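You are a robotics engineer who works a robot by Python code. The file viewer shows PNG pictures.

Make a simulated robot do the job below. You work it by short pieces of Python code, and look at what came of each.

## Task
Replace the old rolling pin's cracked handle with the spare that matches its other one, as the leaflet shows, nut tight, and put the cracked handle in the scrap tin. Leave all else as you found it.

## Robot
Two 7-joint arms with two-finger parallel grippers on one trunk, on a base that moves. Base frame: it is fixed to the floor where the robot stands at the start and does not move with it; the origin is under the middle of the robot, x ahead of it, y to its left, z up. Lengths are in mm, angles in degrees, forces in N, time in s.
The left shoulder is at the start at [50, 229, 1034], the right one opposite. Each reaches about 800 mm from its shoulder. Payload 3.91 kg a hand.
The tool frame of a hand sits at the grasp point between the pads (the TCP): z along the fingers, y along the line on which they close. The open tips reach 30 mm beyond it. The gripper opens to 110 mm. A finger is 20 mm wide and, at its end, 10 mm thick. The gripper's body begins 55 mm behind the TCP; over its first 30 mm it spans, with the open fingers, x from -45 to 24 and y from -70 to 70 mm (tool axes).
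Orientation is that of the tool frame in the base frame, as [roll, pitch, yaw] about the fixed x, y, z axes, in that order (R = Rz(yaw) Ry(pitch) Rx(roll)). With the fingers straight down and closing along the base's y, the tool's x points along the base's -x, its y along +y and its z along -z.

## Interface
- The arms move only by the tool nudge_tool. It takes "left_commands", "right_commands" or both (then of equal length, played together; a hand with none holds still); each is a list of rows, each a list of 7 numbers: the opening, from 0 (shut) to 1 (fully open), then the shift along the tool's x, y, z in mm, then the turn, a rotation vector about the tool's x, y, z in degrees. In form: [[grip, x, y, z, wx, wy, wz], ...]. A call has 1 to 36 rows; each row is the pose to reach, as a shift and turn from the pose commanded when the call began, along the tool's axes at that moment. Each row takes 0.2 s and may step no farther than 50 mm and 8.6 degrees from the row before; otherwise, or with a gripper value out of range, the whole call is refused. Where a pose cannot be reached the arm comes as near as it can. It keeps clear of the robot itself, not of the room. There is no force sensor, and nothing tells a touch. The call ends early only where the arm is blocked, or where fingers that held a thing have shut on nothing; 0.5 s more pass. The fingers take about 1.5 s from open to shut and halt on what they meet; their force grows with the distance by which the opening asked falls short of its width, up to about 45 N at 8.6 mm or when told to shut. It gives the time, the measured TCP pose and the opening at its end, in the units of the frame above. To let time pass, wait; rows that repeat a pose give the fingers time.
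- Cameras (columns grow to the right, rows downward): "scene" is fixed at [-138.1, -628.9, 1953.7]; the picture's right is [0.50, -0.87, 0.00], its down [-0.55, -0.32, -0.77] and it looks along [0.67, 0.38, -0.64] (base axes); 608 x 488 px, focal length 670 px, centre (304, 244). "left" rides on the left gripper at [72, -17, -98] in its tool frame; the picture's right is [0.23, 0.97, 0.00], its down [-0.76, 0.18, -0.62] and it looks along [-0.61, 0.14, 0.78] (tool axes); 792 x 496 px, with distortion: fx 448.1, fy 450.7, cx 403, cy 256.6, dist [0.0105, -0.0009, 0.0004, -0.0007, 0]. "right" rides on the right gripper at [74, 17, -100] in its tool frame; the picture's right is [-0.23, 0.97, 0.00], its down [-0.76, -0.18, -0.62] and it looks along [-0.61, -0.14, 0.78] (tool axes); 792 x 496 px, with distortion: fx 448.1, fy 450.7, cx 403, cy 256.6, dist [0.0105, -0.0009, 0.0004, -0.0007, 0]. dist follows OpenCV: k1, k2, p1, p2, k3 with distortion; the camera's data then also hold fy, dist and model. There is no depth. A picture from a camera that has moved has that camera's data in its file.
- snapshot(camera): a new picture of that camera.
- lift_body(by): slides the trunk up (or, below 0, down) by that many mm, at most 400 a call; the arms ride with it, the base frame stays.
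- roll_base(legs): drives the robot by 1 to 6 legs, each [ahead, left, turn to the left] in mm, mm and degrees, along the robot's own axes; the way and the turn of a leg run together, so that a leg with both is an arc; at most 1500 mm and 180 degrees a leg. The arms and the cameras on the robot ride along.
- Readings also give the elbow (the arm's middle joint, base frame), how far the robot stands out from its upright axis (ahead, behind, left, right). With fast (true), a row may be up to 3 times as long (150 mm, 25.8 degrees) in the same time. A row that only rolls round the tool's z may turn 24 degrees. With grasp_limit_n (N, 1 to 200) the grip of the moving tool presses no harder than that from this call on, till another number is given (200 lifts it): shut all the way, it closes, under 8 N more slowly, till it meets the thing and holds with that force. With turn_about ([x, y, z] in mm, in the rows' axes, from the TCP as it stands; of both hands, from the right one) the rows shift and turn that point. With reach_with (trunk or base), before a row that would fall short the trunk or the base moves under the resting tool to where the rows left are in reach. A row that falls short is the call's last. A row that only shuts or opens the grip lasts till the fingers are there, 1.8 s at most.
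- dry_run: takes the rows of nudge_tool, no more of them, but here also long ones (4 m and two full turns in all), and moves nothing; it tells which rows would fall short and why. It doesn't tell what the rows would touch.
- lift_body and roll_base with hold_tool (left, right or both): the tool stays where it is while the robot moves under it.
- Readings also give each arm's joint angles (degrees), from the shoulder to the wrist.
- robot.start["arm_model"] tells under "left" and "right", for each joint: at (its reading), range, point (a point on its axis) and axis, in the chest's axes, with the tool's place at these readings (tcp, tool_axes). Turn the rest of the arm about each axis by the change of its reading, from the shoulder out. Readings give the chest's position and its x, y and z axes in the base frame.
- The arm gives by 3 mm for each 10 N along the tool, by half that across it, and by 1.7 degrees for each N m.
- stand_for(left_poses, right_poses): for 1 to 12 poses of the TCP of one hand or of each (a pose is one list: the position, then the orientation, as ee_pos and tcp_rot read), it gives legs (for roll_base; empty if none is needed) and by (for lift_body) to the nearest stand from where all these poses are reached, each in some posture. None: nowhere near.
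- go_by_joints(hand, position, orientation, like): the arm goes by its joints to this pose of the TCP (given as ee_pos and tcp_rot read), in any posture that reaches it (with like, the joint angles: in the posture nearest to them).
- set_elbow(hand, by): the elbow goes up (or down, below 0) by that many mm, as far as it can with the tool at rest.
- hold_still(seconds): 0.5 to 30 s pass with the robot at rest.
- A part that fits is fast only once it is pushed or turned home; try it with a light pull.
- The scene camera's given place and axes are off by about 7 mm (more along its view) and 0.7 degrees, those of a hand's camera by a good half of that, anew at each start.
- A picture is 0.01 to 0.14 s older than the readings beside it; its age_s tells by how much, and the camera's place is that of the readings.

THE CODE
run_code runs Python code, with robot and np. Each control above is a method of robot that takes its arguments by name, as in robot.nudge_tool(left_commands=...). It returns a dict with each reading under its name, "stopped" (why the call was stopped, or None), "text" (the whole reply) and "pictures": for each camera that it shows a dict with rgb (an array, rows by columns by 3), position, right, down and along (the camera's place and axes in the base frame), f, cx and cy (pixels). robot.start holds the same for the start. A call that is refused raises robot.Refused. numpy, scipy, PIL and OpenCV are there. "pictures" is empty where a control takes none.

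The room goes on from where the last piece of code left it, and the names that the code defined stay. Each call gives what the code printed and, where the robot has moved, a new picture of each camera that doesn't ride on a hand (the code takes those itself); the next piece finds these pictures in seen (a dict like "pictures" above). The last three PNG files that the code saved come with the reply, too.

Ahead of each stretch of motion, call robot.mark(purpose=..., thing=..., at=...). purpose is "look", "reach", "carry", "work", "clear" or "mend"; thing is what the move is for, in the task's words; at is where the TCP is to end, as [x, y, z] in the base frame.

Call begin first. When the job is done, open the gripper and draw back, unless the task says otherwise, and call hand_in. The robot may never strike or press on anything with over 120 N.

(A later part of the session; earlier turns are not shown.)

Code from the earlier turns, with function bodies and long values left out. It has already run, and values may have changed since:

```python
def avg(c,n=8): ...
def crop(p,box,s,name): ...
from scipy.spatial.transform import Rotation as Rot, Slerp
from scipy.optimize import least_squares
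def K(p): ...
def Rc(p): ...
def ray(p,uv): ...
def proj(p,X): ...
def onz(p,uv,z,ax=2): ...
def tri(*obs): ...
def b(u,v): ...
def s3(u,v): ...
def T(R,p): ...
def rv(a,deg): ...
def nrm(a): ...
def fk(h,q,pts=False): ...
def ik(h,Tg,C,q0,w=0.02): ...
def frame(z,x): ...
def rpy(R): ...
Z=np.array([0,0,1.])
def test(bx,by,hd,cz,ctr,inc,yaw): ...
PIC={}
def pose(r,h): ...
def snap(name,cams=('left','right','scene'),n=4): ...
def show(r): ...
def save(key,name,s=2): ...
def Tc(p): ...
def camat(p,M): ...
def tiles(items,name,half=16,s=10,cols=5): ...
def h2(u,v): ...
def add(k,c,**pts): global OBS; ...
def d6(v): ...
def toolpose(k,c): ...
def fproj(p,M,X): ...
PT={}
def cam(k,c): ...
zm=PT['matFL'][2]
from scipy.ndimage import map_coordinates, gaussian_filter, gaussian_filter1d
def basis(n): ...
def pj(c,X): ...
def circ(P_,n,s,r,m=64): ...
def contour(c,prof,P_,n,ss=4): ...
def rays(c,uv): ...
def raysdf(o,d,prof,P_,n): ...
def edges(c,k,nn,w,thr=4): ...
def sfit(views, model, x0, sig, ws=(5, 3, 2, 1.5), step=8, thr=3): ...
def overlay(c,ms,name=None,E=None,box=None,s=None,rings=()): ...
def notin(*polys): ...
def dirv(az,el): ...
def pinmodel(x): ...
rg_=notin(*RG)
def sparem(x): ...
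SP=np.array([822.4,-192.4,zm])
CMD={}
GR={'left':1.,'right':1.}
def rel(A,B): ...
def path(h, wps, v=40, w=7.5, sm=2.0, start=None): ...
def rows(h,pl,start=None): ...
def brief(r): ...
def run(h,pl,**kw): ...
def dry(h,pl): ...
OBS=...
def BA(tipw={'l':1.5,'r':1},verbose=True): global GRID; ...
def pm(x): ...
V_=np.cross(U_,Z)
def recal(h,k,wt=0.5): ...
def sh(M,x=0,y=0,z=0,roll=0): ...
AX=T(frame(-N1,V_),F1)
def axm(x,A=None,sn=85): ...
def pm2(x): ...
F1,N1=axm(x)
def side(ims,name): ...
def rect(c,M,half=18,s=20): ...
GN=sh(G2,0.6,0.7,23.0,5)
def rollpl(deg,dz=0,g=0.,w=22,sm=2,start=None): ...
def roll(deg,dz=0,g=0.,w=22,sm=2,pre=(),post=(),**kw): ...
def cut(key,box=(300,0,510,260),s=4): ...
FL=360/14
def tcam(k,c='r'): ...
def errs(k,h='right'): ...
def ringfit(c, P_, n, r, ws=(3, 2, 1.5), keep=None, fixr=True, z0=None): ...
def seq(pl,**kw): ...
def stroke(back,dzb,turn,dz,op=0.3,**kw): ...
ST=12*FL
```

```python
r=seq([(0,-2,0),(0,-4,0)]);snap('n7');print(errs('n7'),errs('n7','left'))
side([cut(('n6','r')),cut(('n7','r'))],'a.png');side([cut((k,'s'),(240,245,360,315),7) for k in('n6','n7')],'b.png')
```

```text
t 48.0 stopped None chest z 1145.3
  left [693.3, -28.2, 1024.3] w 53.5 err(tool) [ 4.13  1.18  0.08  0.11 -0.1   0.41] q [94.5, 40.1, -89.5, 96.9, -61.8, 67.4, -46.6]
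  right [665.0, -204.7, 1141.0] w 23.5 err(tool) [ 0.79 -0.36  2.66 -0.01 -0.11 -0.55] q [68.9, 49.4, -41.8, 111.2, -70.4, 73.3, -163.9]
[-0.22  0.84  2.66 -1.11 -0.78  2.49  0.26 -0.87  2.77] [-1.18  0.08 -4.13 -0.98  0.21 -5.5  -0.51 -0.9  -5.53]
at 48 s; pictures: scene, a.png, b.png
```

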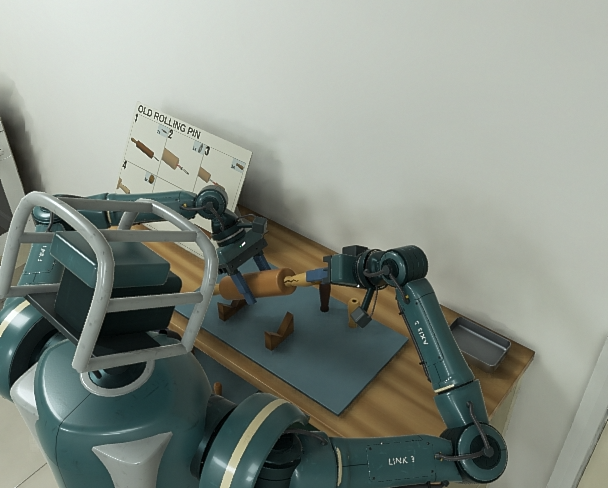

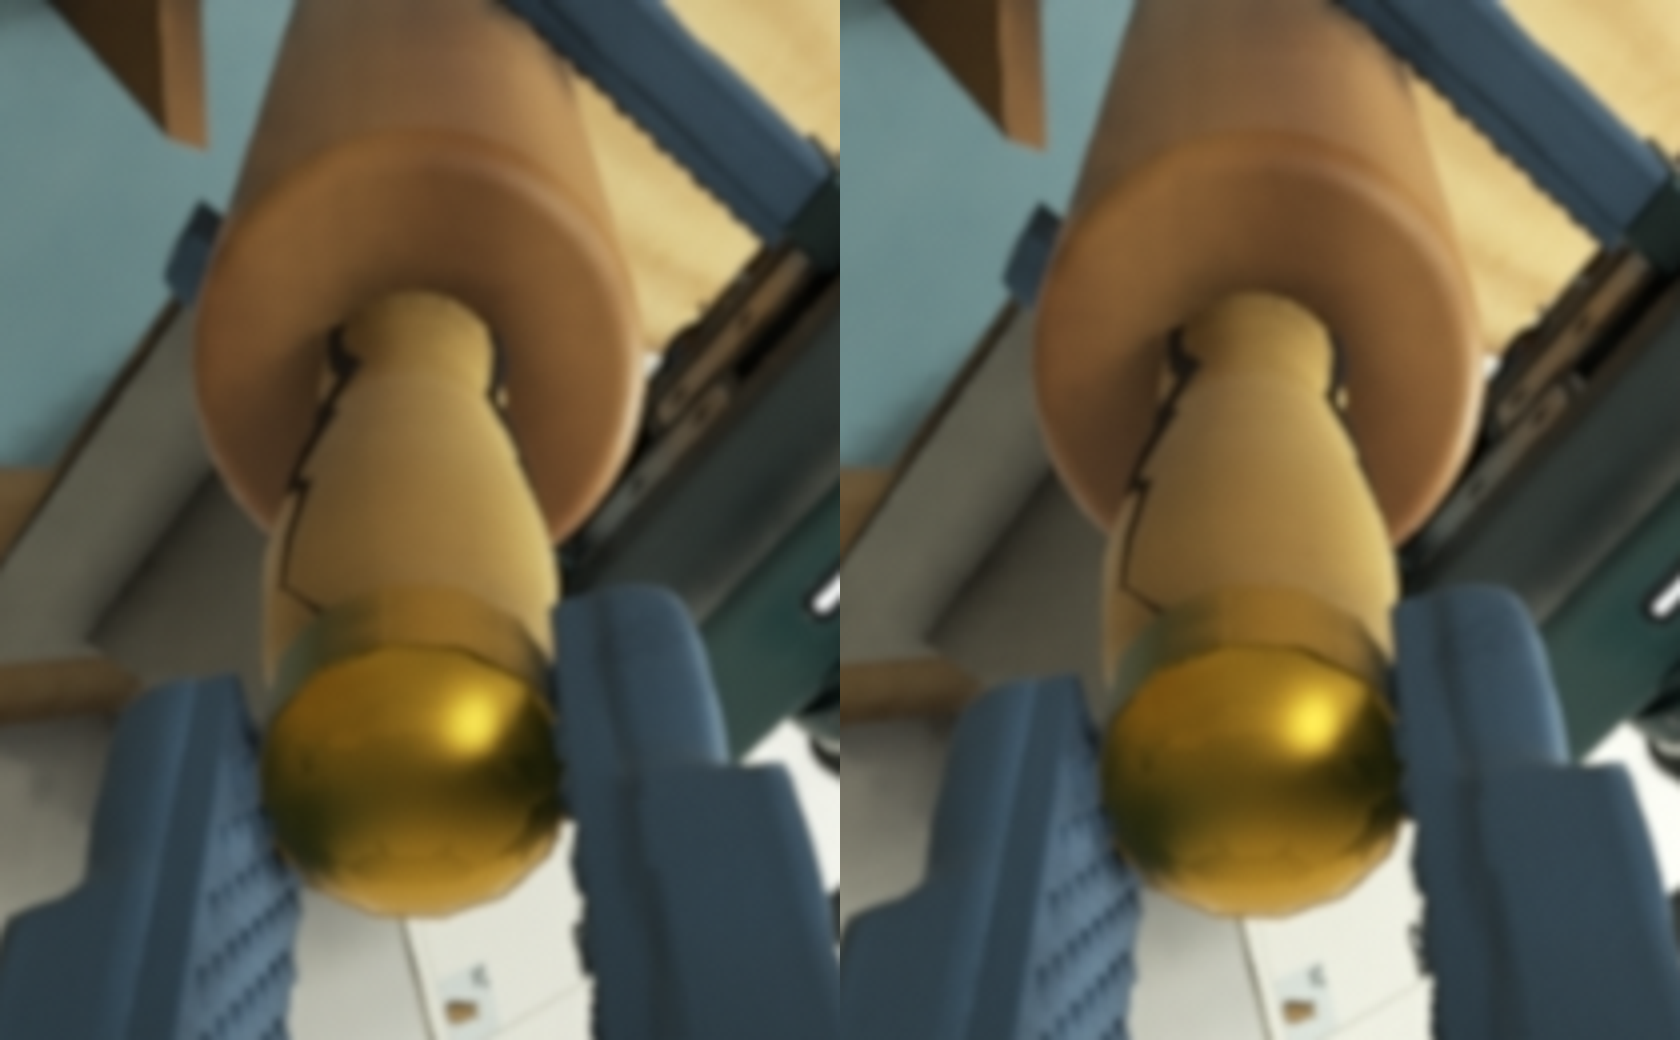

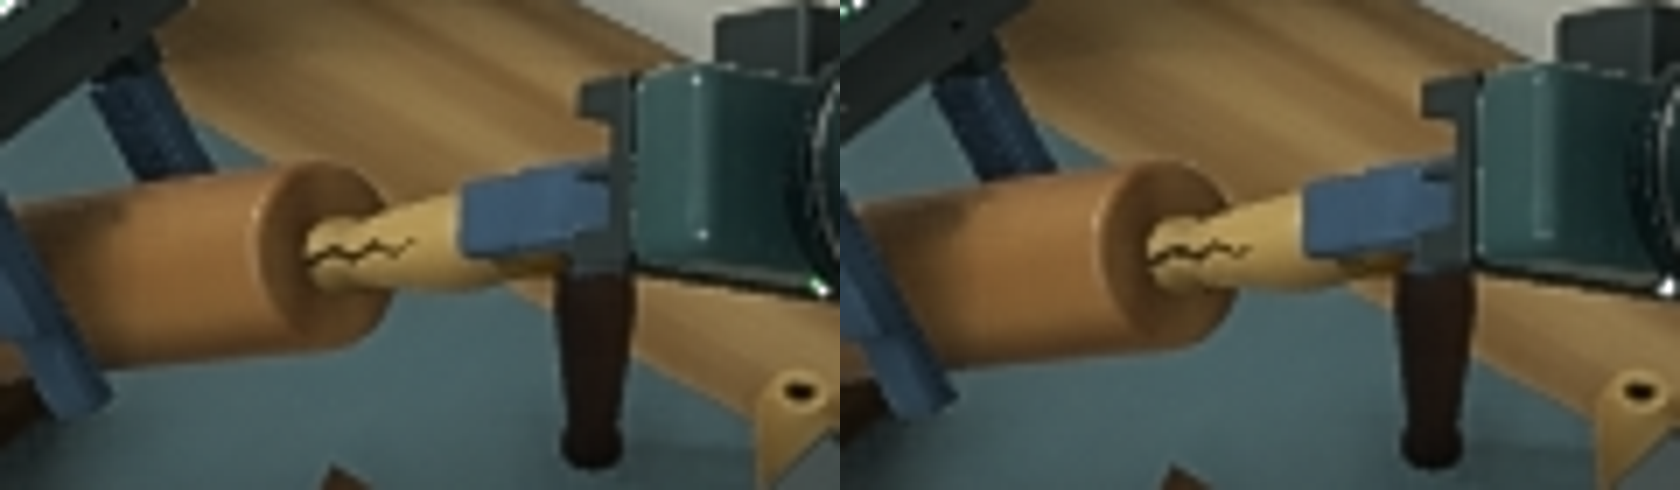

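```python
r=seq([(0,6,0),(0.3,6,0)]+[(g,6+z,t) for g,z,t in rollpl(13*FL-90,2.5,0.3,w=23)]);snap('n8');print(errs('n8'),errs('n8','left'))
def nutfit(k,z=21,r=11.8):
    c=tcam(k);Pn,e1=ringfit(c,[0.5,0,z],Z,r,ws=(5,3,2,1.5),z0=z);return Pn,e1,c
ims=[]
for k in('n0','n5','n8'):
    Pn,e1,c=nutfit(k);Pr,e2=ringfit(c,[0.5,0,112],Z,26.5,keep=lambda k:k[:,1]<130,z0=112);print(k,Pn,Pr,ringfit(c,Pn,Z,11.8)[0]);ims.append(overlay(c,[],None,np.r_[e1,e2],box=(330,20,480,250),s=4))
side(ims,'a.png')
```

```text
t 51.7 stopped None chest z 1143.9
  left [694.2, -25.7, 1023.3] w 53.5 err(tool) [ 1.41  0.68 -0.6   0.27 -0.1  -0.25] q [94.3, 40.4, -89.6, 96.8, -61.8, 67.5, -46.6]
  right [665.6, -199.5, 1138.7] w 32.2 err(tool) [-0.49 -0.17 -0.24  0.01 -0.01  0.24] q [91.4, 57.7, -71.9, 111.3, -56.8, 58.3, 73.4]
[-0.44 -0.27 -0.24 -1.4  -0.17  0.51 -1.07 -0.44 -0.08] [-0.68 -0.6  -1.41 -1.98  1.2  -1.54 -0.83  0.02 -0.75]
n0 [-0.28 -0.4  21.  ] [ -0.9    0.36 112.  ] [ 0.35 -0.16 19.97]
n5 [ 1.35 -0.3  21.  ] [  0.18   0.48 112.  ] [ 1.33 -0.31 21.03]
n8 [ 2.08  0.08 21.  ] [  2.03  -0.28 112.  ] [ 1.16 -0.03 22.47]
at 52 s; pictures: scene, a.png
```

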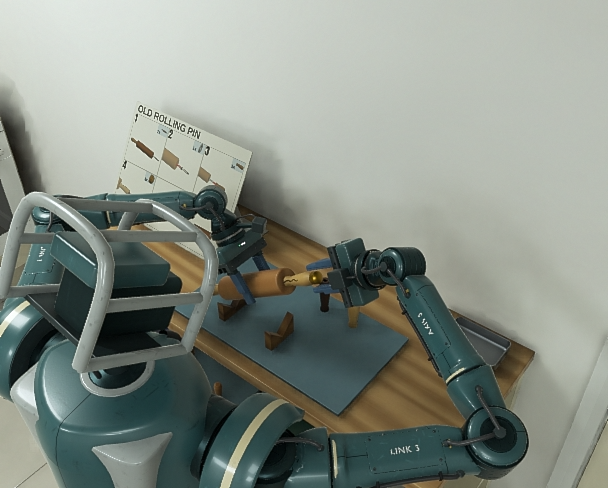

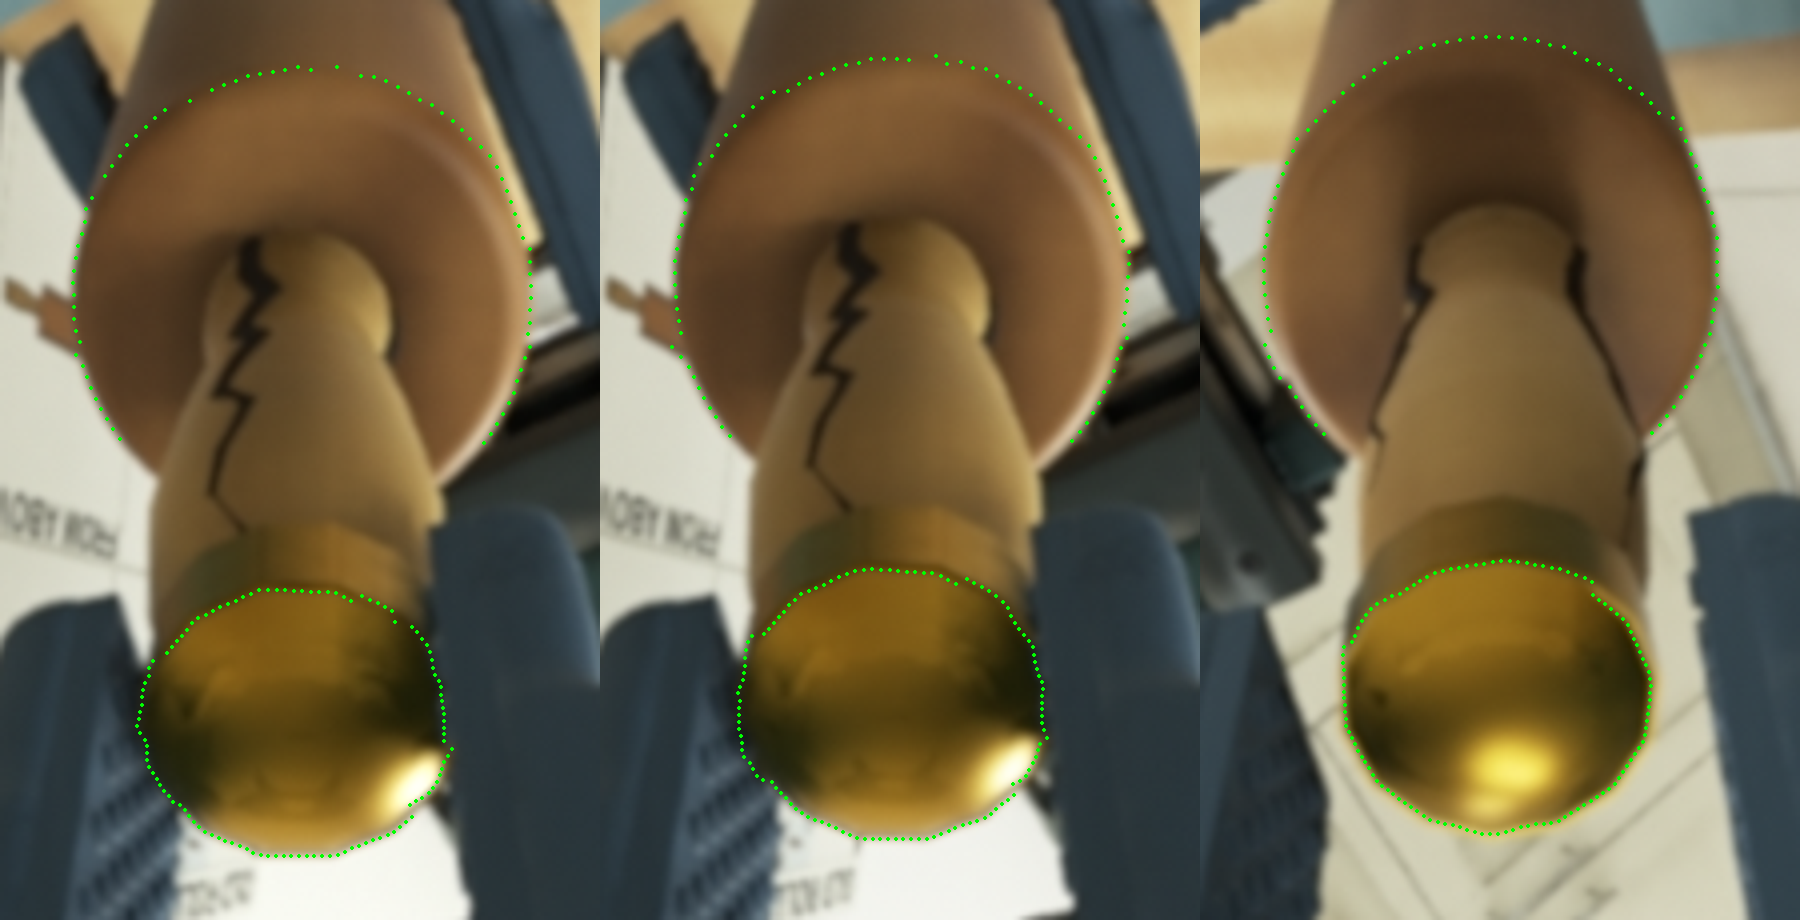

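```python
def shift(a,b,c0,half):
    A=a.astype(float);B=b.astype(float);yy,xx=np.mgrid[-half[1]:half[1]+1,-half[0]:half[0]+1]
    def g(I,d): 
        v=np.concatenate([map_coordinates(I[...,i],[c0[1]+yy+d[1],c0[0]+xx+d[0]],order=3).ravel() for i in range(3)]);return v/v.mean()
    A=gaussian_filter(A,(.6,.6,0));B=gaussian_filter(B,(.6,.6,0));t=g(A,(0,0));return least_squares(lambda d:g(B,d)-t,[0.01,0.01],diff_step=None).x
for k in('p7','n1','n2','n3','n8'):
    print(k,'roller',shift(PIC['p6','s']['rgb'],PIC[k,'s']['rgb'],(284,279),(9,9)),'nut hl',shift(PIC['p6','s']['rgb'],PIC[k,'s']['rgb'],(312,278),(3,3)))
print('px per mm along',np.diff(pj(cam('p6','s'),[F1+N1*85,F1+N1*86]),axis=0))
side([cut((k,'s'),(270,255,330,305),10) for k in('p7','n1','n8')],'b.png')
```

```text
p7 roller [-0.03  0.07] nut hl [-0.03  0.1 ]
n1 roller [-0.12  0.39] nut hl [-0.21  0.53]
n2 roller [0.35 0.29] nut hl [0.75 1.09]
n3 roller [0.17 0.38] nut hl [0.95 1.15]
n8 roller [0.38 0.29] nut hl [1.68 0.32]
px per mm along [[ 0.35 -0.04]]
at 52 s; pictures: b.png
```

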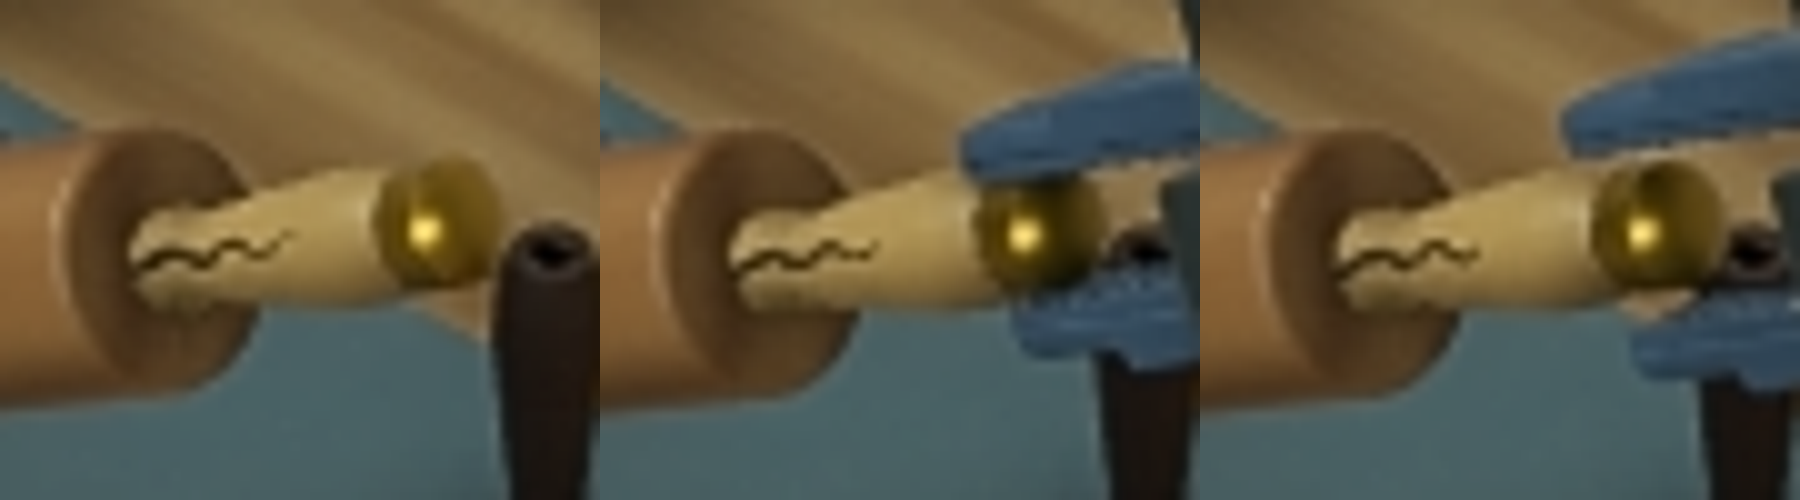

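```python
r=seq(rollpl(90,0.3,0.3,w=23,sm=1.5)+[(0,0.3,90)]);snap('n9');print(errs('n9'),errs('n9','left'))
r=roll(-13*FL,dz=-8,w=22.5);snap('n10');print(errs('n10'),errs('n10','left'))
side([cut(('n9','r')),cut(('n10','r'))],'a.png');side([cut((k,'s'),(240,245,360,315),7) for k in('n9','n10')],'b.png')
```

```text
t 53.8 stopped None chest z 1143.6
  left [694.0, -25.7, 1023.3] w 53.5 err(tool) [ 1.44  0.88 -0.58  0.29 -0.1   0.16] q [94.2, 40.4, -89.6, 96.8, -61.8, 67.4, -47.0]
  right [665.9, -199.4, 1138.3] w 23.6 err(tool) [ 0.01  0.16 -0.19  0.35  0.15  0.09] q [102.8, 59.0, -86.1, 111.5, -50.7, 52.9, 159.2]
[-0.16 -0.03 -0.19 -0.5   0.42 -0.4  -0.15  1.45 -0.95] [-0.88 -0.58 -1.44 -0.06  1.78  0.16 -0.8   1.67 -1.47]
t 57.7 stopped None chest z 1143.5
  left [693.6, -28.5, 1024.5] w 53.5 err(tool) [4.45 0.84 0.06 0.23 0.2  0.24] q [94.3, 40.3, -89.4, 97.0, -61.7, 67.2, -46.7]
  right [665.2, -203.2, 1141.4] w 23.6 err(tool) [-0.12  0.42  2.87  0.06  0.21 -0.16] q [68.8, 49.1, -41.5, 111.2, -70.7, 73.8, -163.2]
[-0.26 -0.35  2.87 -1.    0.69  3.32 -0.72  0.92  2.68] [-0.83  0.06 -4.45 -1.04 -0.77 -4.29 -1.31  1.11 -4.6 ]
at 58 s; pictures: scene, a.png, b.png
```

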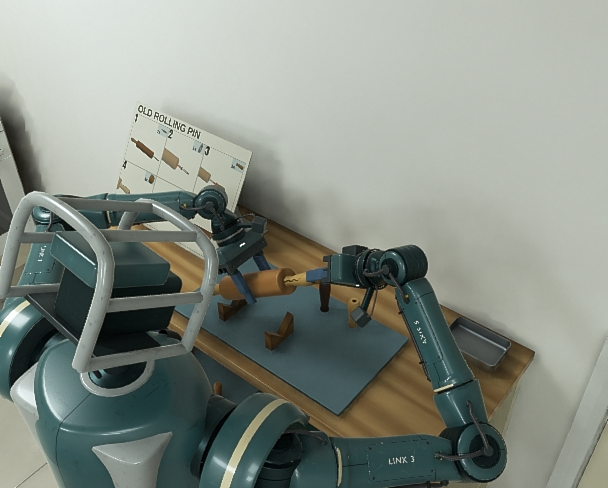

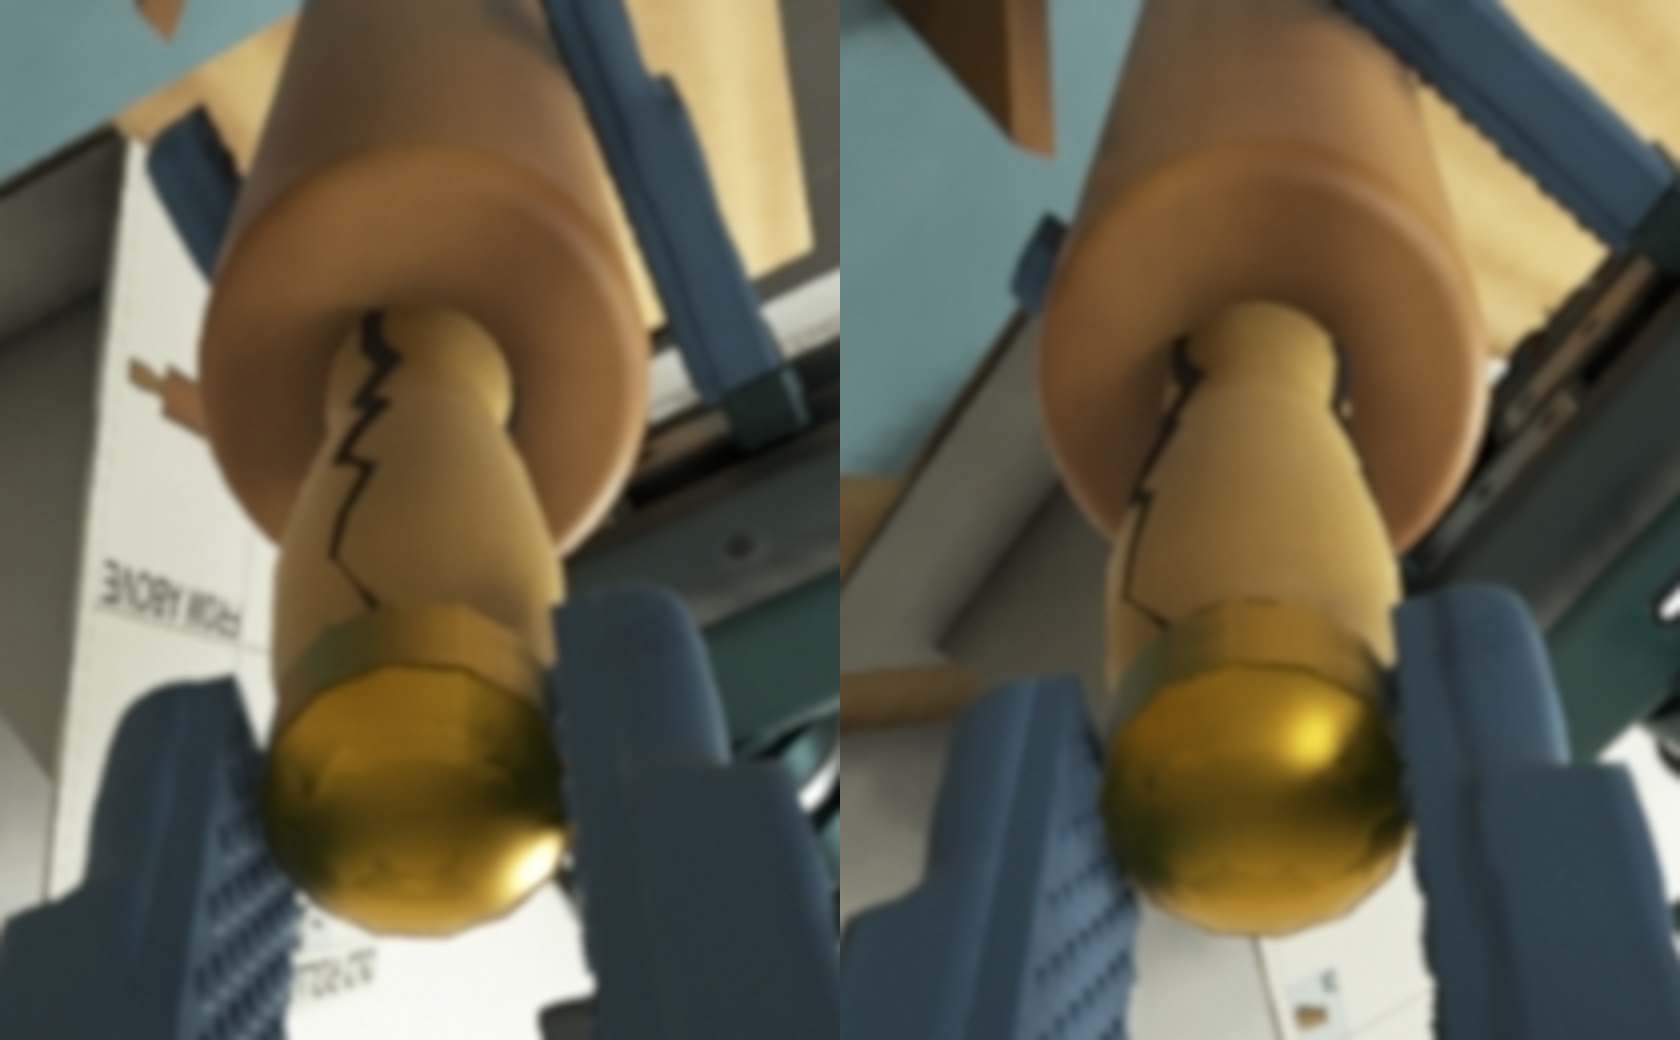

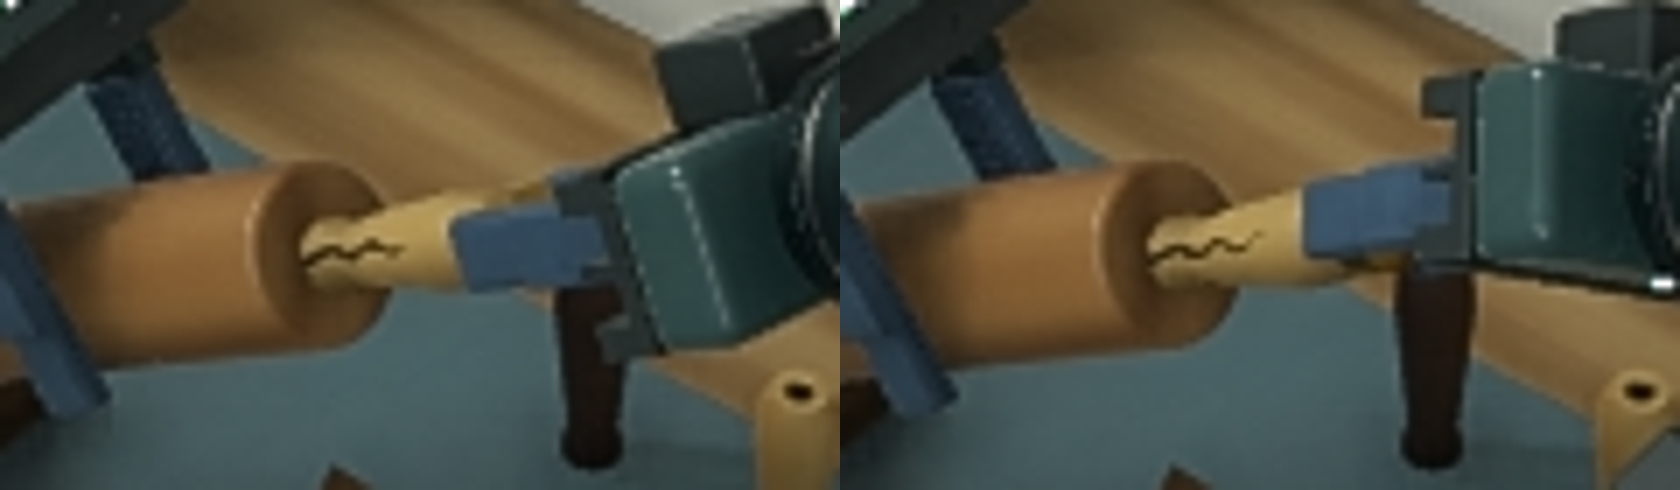

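```python
def tension(k): return errs(k)[2::3].mean()-errs(k,'left')[2::3].mean()-1.2
print([round(tension(k),1) for k in('n0','n1','n2','n3','n4','n5','n6','n7','n8','n9','n10')])
TOT=51*FL;ns=4
def unstroke():
    global TOT,ns
    ns+=1
    seq([(0,5,0),(0.3,5,0)]+[(g,5+z,t) for g,z,t in rollpl(13*FL,1.85,0.3,w=23)]+[(0,6.85,13*FL)]);snap(f'u{ns}a',n=1)
    roll(-13*FL,dz=-8,w=22.5);snap(f'u{ns}b');TOT+=13*FL;t=tension(f'u{ns}b');print('turns',TOT/360,'tension',t);return t
for i in range(2):
    if unstroke()<4.5: break
side([cut((f'u{ns}a','r')),cut((f'u{ns}b','r'))],'a.png');side([cut((k,'s'),(240,245,360,315),7) for k in(f'u{ns}a',f'u{ns}b')],'b.png')
```

```text
[np.float64(0.3), np.float64(0.4), np.float64(3.1), np.float64(1.5), np.float64(4.5), np.float64(-1.4), np.float64(2.9), np.float64(6.5), np.float64(0.1), np.float64(-0.8), np.float64(6.2)]
t 62.6 stopped None chest z 1145.5
  left [695.3, -25.5, 1022.5] w 53.5 err(tool) [ 0.65 -0.37 -0.15  0.23 -0.1   0.25] q [94.1, 40.5, -89.6, 96.9, -61.9, 67.3, -47.1]
  right [665.7, -200.7, 1138.0] w 23.6 err(tool) [ 0.98 -0.07  0.05 -0.14 -0.02  0.29] q [100.6, 59.0, -83.6, 111.3, -51.3, 54.0, 159.5]
t 66.5 stopped None chest z 1143.8
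  left [695.5, -25.5, 1022.7] w 53.5 err(tool) [ 0.74 -0.57 -0.34  0.26 -0.   -0.08] q [94.2, 40.5, -89.5, 96.8, -61.8, 67.4, -46.8]
  right [664.3, -207.3, 1144.2] w 23.6 err(tool) [ 0.12  0.54 -1.02 -0.02  0.18  0.33] q [69.0, 49.6, -41.2, 111.1, -70.0, 74.1, -163.1]
turns 4.571428571428571 tension -1.0749756692481176
at 66 s; pictures: scene, a.png, b.png
```

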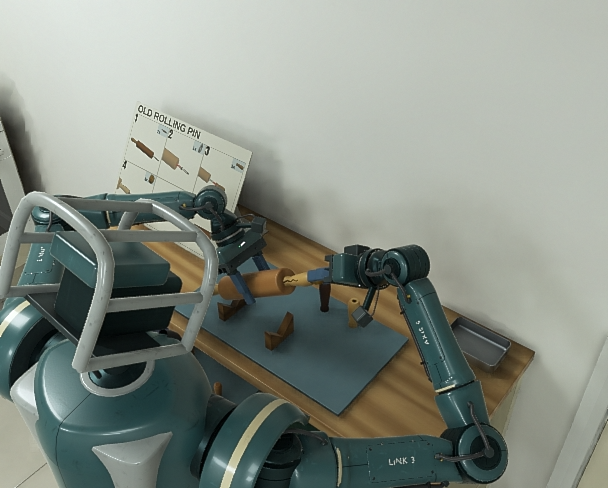

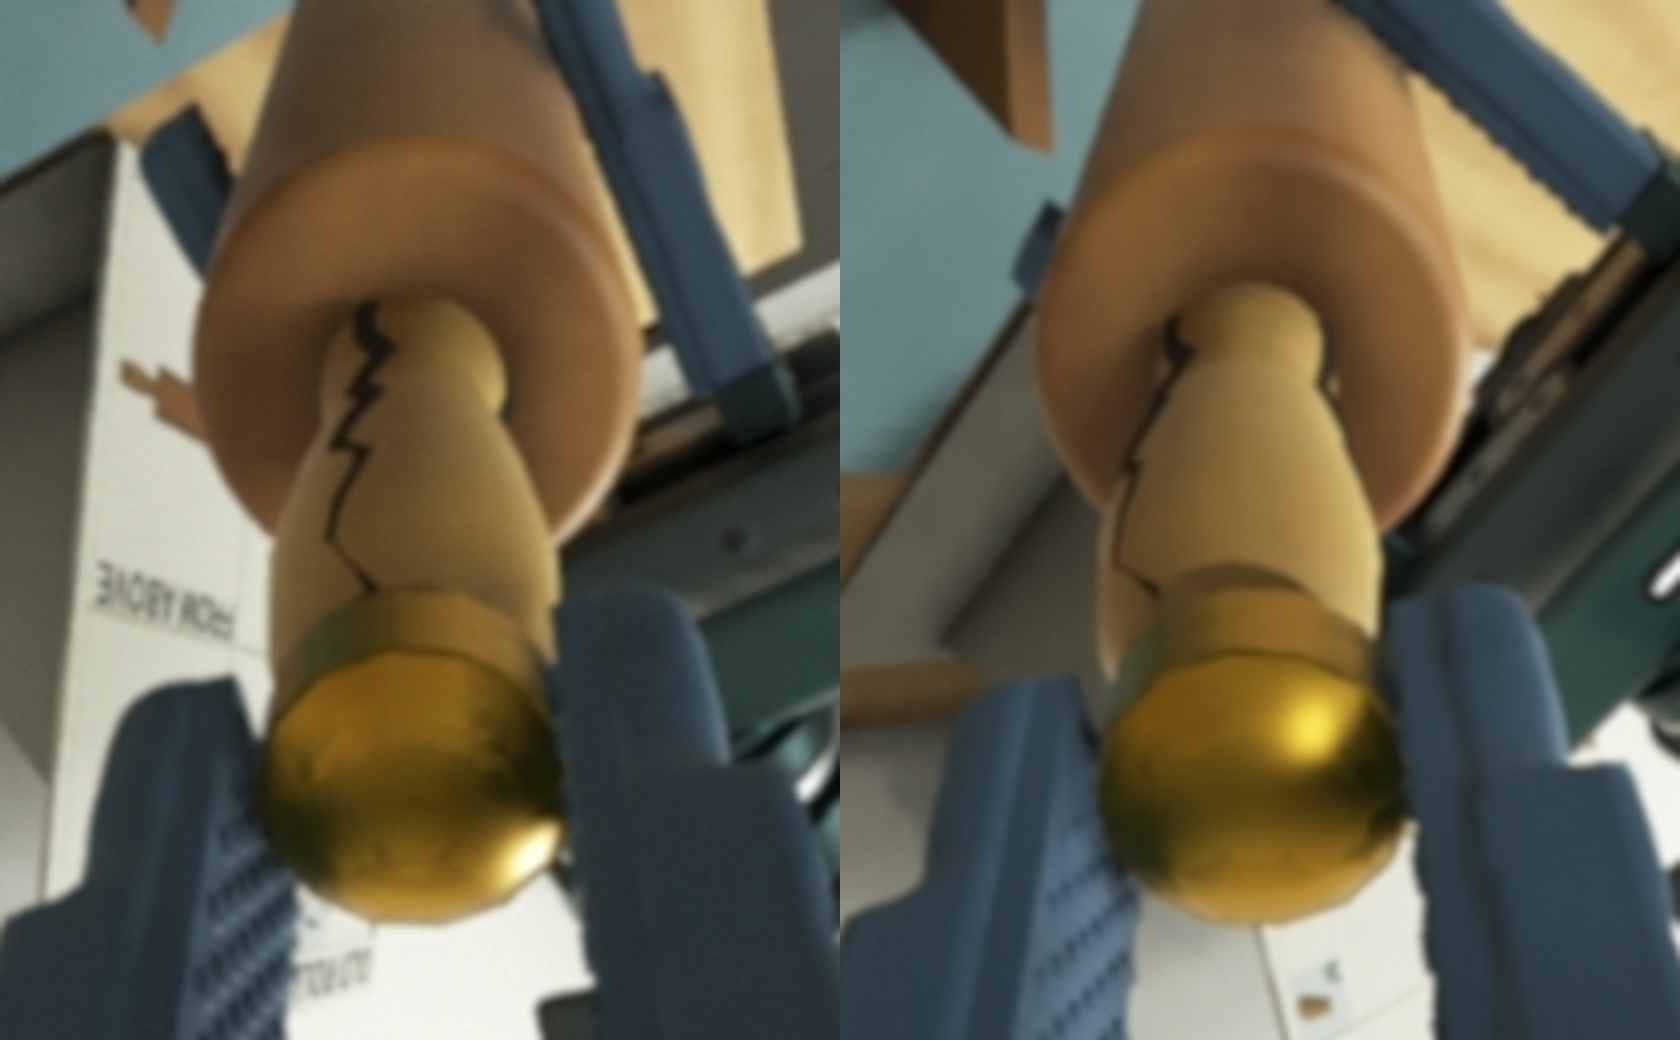

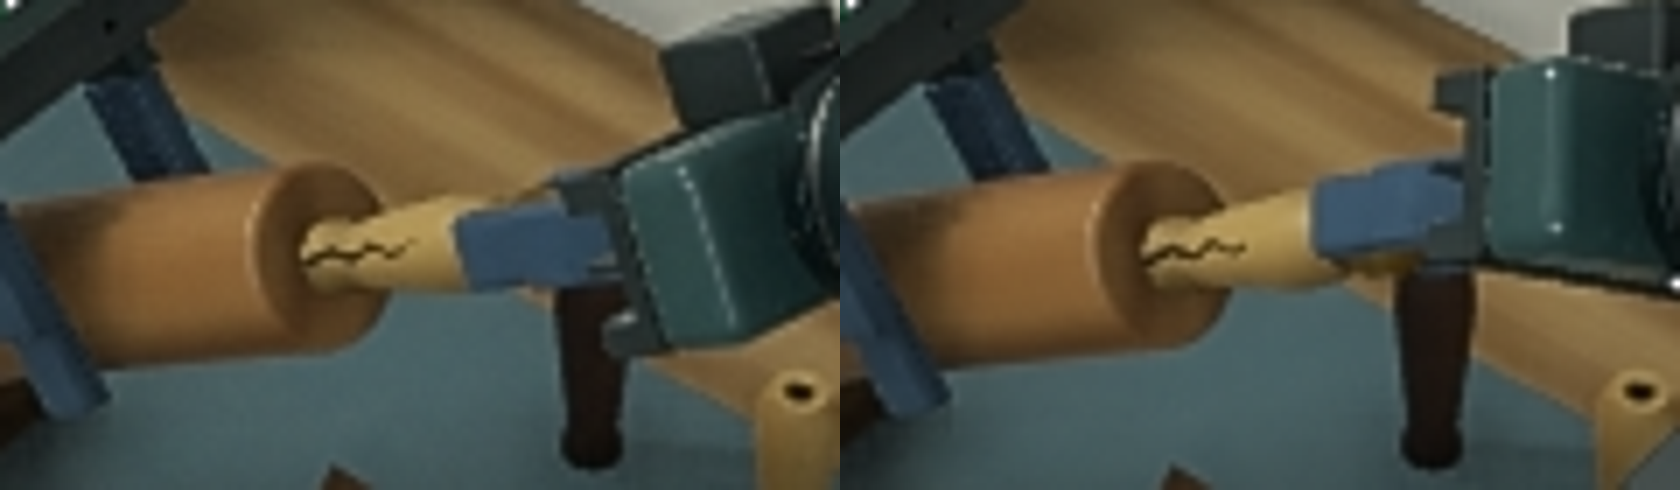

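```python
GFREE=CMD['right'].copy();print(rel(GN,GFREE))
def boxpts(x,y,z,st=8): 
    return np.stack(np.meshgrid(*[np.linspace(a,b_,max(2,int((b_-a)/st)+1)) for a,b_ in(x,y,z)]),-1).reshape(-1,3)
HB=np.r_[boxpts((-45,24),(-70,70),(-110,-55),12),boxpts((50,105),(-10,45),(-130,-80),12),boxpts((-48,48),(-48,48),(-235,-110),16)]
def segd(P_,A,B):
    t=np.clip((P_-A)@(B-A)/((B-A)@(B-A)),0,1);return np.linalg.norm(P_-A-t[:,None]*(B-A),axis=1).min()
from scipy.spatial import cKDTree
def clear(pl,extra=None):
    LH=(HB*[1,-1,1])@CMD['left'][:3,:3].T+CMD['left'][:3,3];kd=cKDTree(LH);out=[]
    for M,g in pl:
        w=max(g*55,12);Fg=np.r_[boxpts((-10,10),(w,w+14),(-55,30)),boxpts((-10,10),(-w-14,-w),(-55,30))]
        if extra is not None: Fg=np.r_[Fg,extra]
        B=HB@M[:3,:3].T+M[:3,3];Fw=Fg@M[:3,:3].T+M[:3,3];A=np.r_[B,Fw]
        out.append([min(segd(B,F1,F1+N1*82)-13,segd(B,F1,F1-N1*210)-27),segd(Fw,F1,F1+N1*70)-13,kd.query(A)[0].min(),segd(A,SP,SP+Z*65)-13,segd(A,PT['dark']-Z*10,PT['dark']-Z*90)-14,A[:,2].min()-zm])
    print('min clear body-pin, fingers-pin, left hand, light, dark, mat',np.min(out,0),np.argmin(out,0))
zm=865.
c=tcam('u5b');Pn=nutfit('u5b',21.5)[0];print(Pn,onz(c,(300+410/4-.5,588/4-.5),Pn[0]+11.6,0),onz(c,(300+410/4-.5,651/4-.5),Pn[0]+11.6,0))
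NP=T(frame(-Z,-V_),[755,-268,zm+32])
pl=path('right',[(sh(GFREE,z=-25),0,18),(T(Slerp([0,1],Rot.from_matrix([GFREE[:3,:3],NP[:3,:3]]))(.5).as_matrix(),[725,-285,1115]),0),(sh(NP,z=-75),0)],v=35,sm=2.5)
clear(pl);dry('right',pl)
robot.mark(purpose='carry',thing='nut',at=NP[:3,3].round().tolist())
r=run('right',pl);snap('d0');save(('d0','r'),'r.png')
```

```text
[  0.     0.   -11.85   0.     0.    25.71]
[ 0.49 -0.53 21.5 ] [12.09  1.99 32.97] [12.09  1.99 22.49]
min clear body-pin, fingers-pin, left hand, light, dark, mat [ 24.91  12.82 108.87  62.36 110.22  77.  ] [13  0  0 13 13 13]
14 every row is in reach
t 69.6 stopped None chest z 1143.8
  left [695.4, -25.7, 1022.6] w 53.5 err(tool) [ 0.86 -0.5  -0.13  0.26 -0.   -0.08] q [94.2, 40.5, -89.6, 96.8, -61.8, 67.4, -46.8]
  right [756.1, -269.5, 972.9] w 23.6 err(tool) [-1.32 -1.31 -0.9  -0.1   0.1   0.1 ] q [79.9, 33.1, -71.2, 84.2, -99.8, 102.1, -122.3]
at 70 s; pictures: scene, r.png
```

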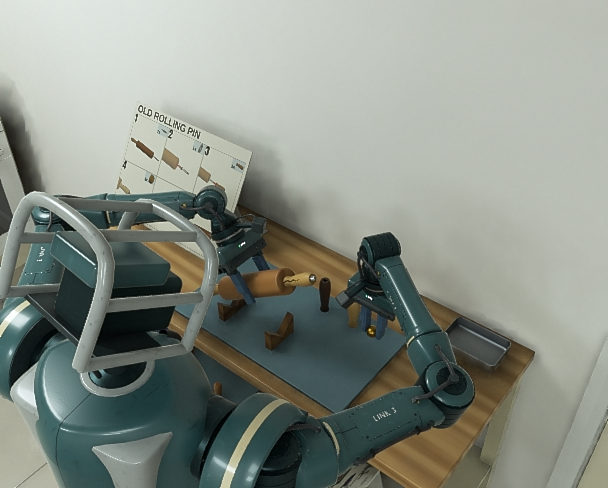

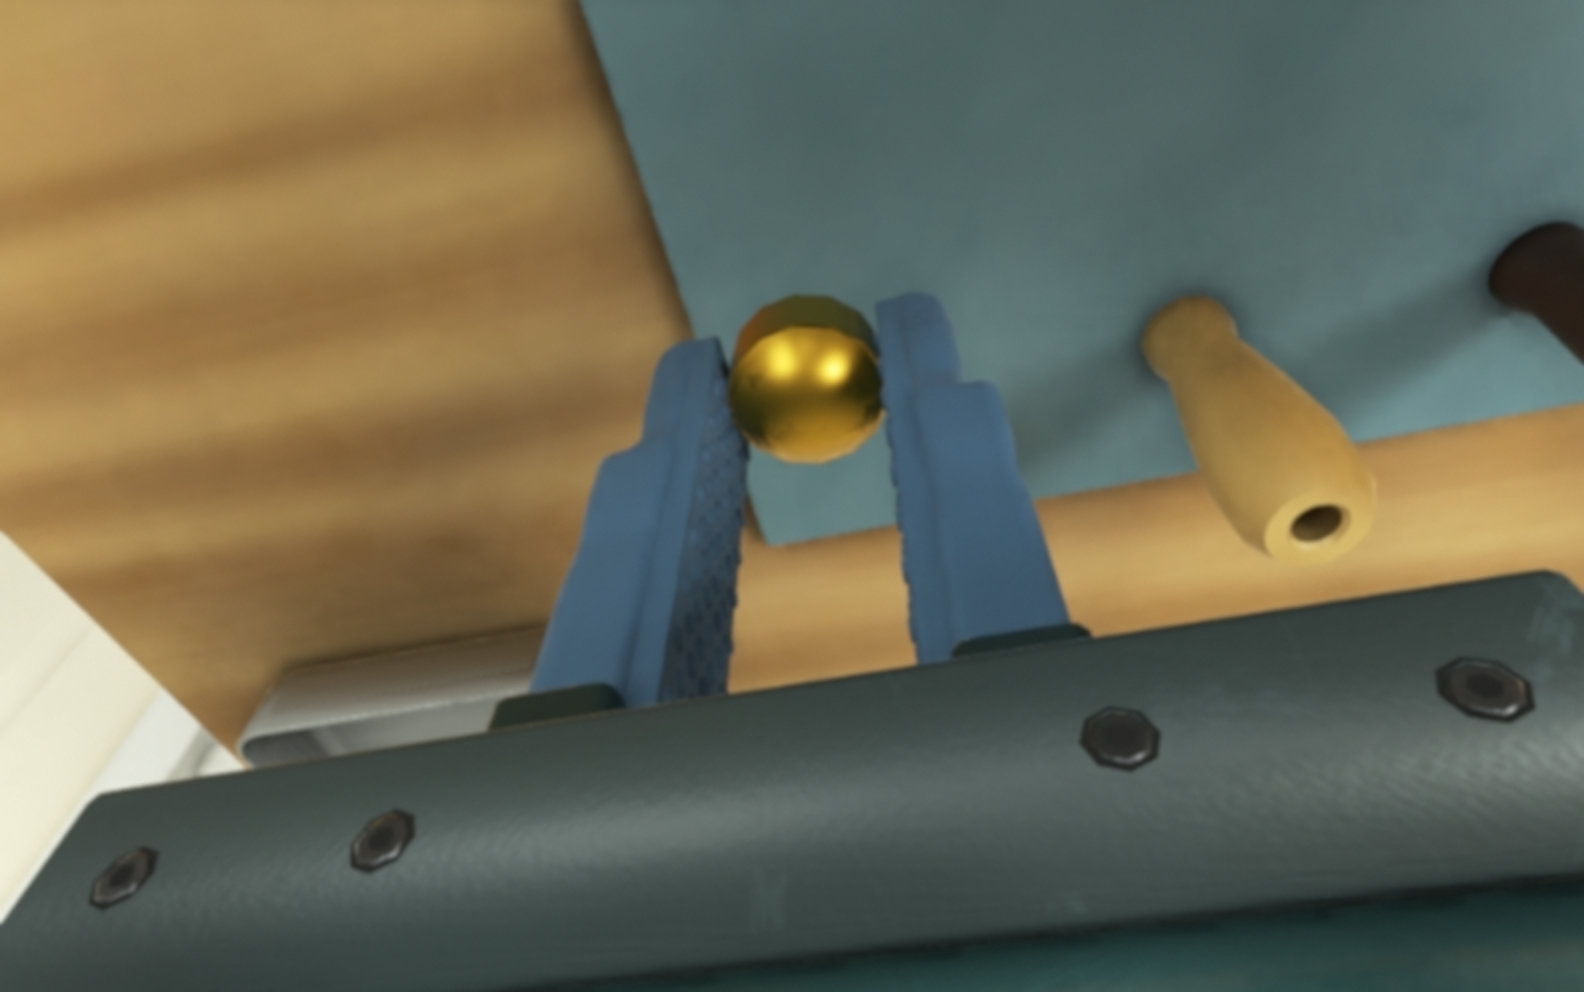

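```python
def addfloor(k,c,uvs):
    for uv in uvs:
        X=onz(cam(k,c),uv,0);g=np.linalg.inv(rv(Z,GRID[2])*GRID[3])@(X-np.r_[GRID[:2],0]);print(g[:2],end=' ')
        if np.abs(g-g.round()).max()<0.15: OBS.append((k,c,(int(round(g[0])),int(round(g[1]))),tuple(uv)))
    print()
addfloor('p7','r',[h2(958,168),h2(1112,198),h2(978,335),h2(1115,391),h2(997,473),h2(1118,540)])
addfloor('p5','l',[h2(1506,394),h2(1327,607),h2(1546,648)])
add('d0','r',matBR=h2(768,547),light=h2(1317,522));add('p8','r',leafR=h2(653,41))
BA()
zm=PT['matBR'][2]
def sparem(x):
    return [(s*x[2]/75,r) for s,r in zip([0,4.5,11,26,42,54,64,70,75],x[3:12])],np.array([x[0],x[1],zm]),Z
RG2=[np.array([(0,992),(90,795),(490,725),(530,690),(600,460),(660,350),(720,335),(735,330),(810,290),(875,300),(940,290),(1000,385),(1070,625),(1584,560),(1584,992)])/2];rg2=notin(*RG2)
vs=[(cam('d0','r'),rg2),(cam('p3','r'),rg_),(cam('p0','s'),lambda k,s:s<60)]
y,sd,E=sfit(vs,sparem,[*PT['light'][:2],PT['light'][2]-zm,10,11,9,10.8,12.7,13.2,12.9,12,10],[3,3,1]+[1]*9,ws=(4,2,1.5),step=5);print(y,sd)
overlay(vs[0][0],[sparem(y)],'a.png',E[0])
```

```text
[-1.    1.97] [-1.    0.98] [-1.98  1.98] [-2.    0.99] [-3.    1.96] [-3.01  0.99] 
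[-2. -0.] [-2.  1.] [-3.  1.] 
l [-2.61 -1.6  -8.99 -0.44 -0.02  0.04] sd [0.35 0.35 0.66 0.06 0.07 0.09] [  78.28  -20.89 -104.34]
r [-0.21  0.43  4.9  -0.24 -0.15 -0.01] sd [0.27 0.25 0.41 0.07 0.08 0.08] [ 70.85  16.23 -96.63]
s [-3.    0.36 -2.43  0.7  -0.15  0.32] sd [3.73 3.42 4.   0.13 0.14 0.13] [-141.42 -627.35 1954.98]
rms 0.4219297161779283 [(('p0', 'l', (0, 2)), array([-0.2,  1.6])), (('p0', 'r', (0, -3)), array([-0.4,  1.4])), (('p7', 'r', (-2, 2)), array([0.2, 1.2]))] grid [554.05 339.63  -9.17 402.18]
tips [-0.07 -0.35 -0.01 -0.16  0.14 -0.08 -0.03  0.31  0.01 -0.23 -0.34 -0.46  0.17  0.54 -0.05  0.34]
{'crank': [737.3, 224.5, 500.0], 'dark': [833.8, -114.4, 956.7], 'leafR': [836.0, 188.6, 863.4], 'light': [814.4, -196.4, 947.1], 'matBL': [922.1, 154.9, 866.1], 'matBR': [845.5, -318.1, 866.2], 'matFL': [666.3, 194.2, 866.1], 'matFR': [590.8, -277.4, 866.1], 'tabFL': [711.5, 645.2, 855.1], 'tabFR': [527.3, -499.1, 855.0], 'wing': [689.2, 159.7, 149.3]}
n [231, 62, 36] med px 0.1474829123005549
[ 817.55 -195.33   79.19 -815.36    9.63   10.01    9.47   11.72   12.92   12.57   11.88    9.11] [     0.15      0.06      0.32 205201.64      0.13      0.1       0.08      0.06      0.06      0.06      0.1       0.29]
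at 70 s; pictures: a.png
```

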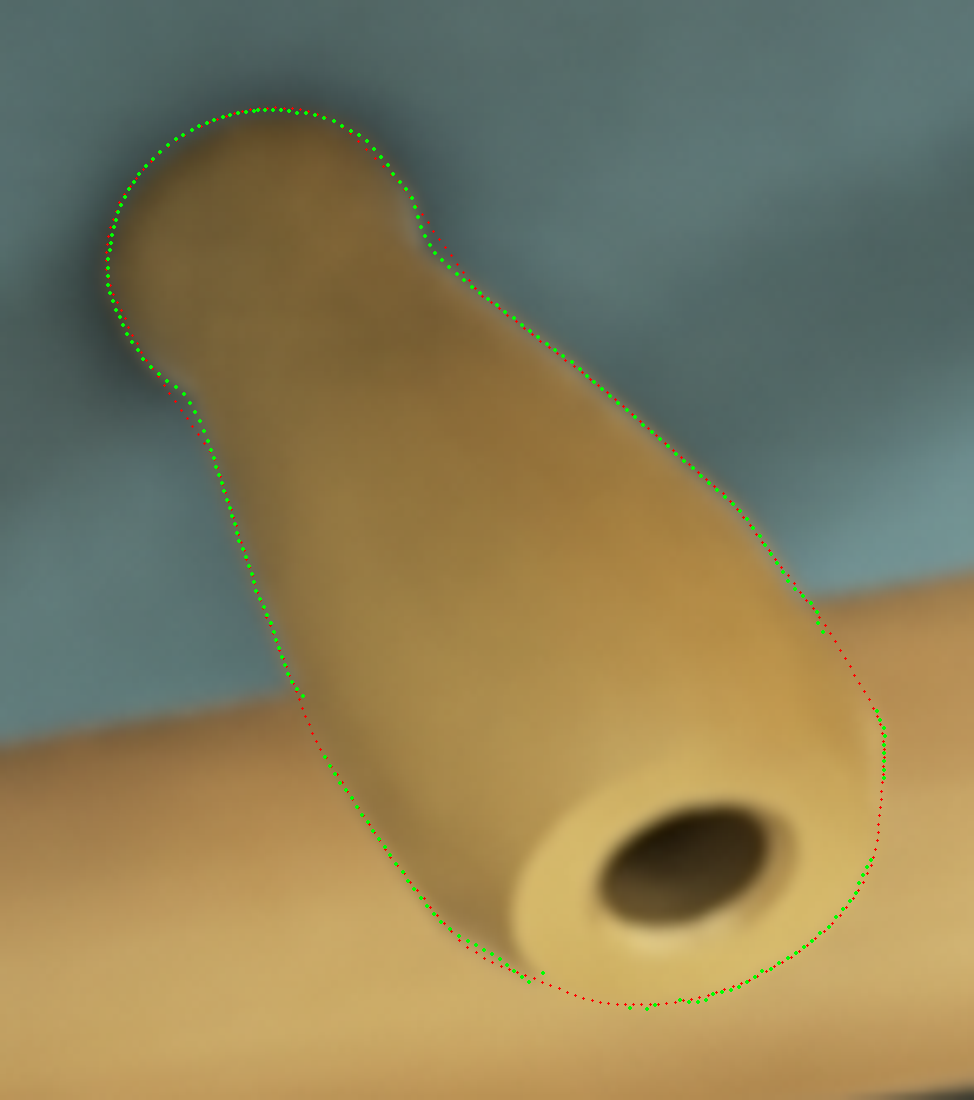

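```python
def werr(k,h='right'): return (errs(k,h).reshape(3,3)@AX[:3,:3].T).ravel()
NP=T(frame(-Z,-V_),[755,-268,896.3])
r=run('right',path('right',[(sh(NP,z=-12),0,25),(NP,0,6)],sm=2));snap('d1');print(werr('d0'),werr('d1'))
save(('d1','r'),'r.png');side([cut(('d0','r')),cut(('d1','r'))],'a.png');cut(('d1','s'),(330,310,420,380),10).save('b.png')
```

```text
t 71.2 stopped None chest z 1144.2
  left [694.9, -25.5, 1023.0] w 53.5 err(tool) [ 0.99  0.02 -0.53  0.2   0.    0.  ] q [94.2, 40.5, -89.6, 96.8, -61.8, 67.4, -46.9]
  right [755.2, -268.5, 898.5] w 23.6 err(tool) [-0.28 -0.46 -2.2   0.    0.    0.  ] q [73.2, 33.2, -74.6, 83.5, -104.6, 94.2, -123.3]
[ 1.1  -1.5   0.9   0.73 -1.08  0.32  1.68 -0.21  0.32] [ 0.2  -0.5   2.2  -0.51 -0.25  3.72 -0.87  0.58  2.13]
at 71 s; pictures: scene, r.png, a.png, b.png
```

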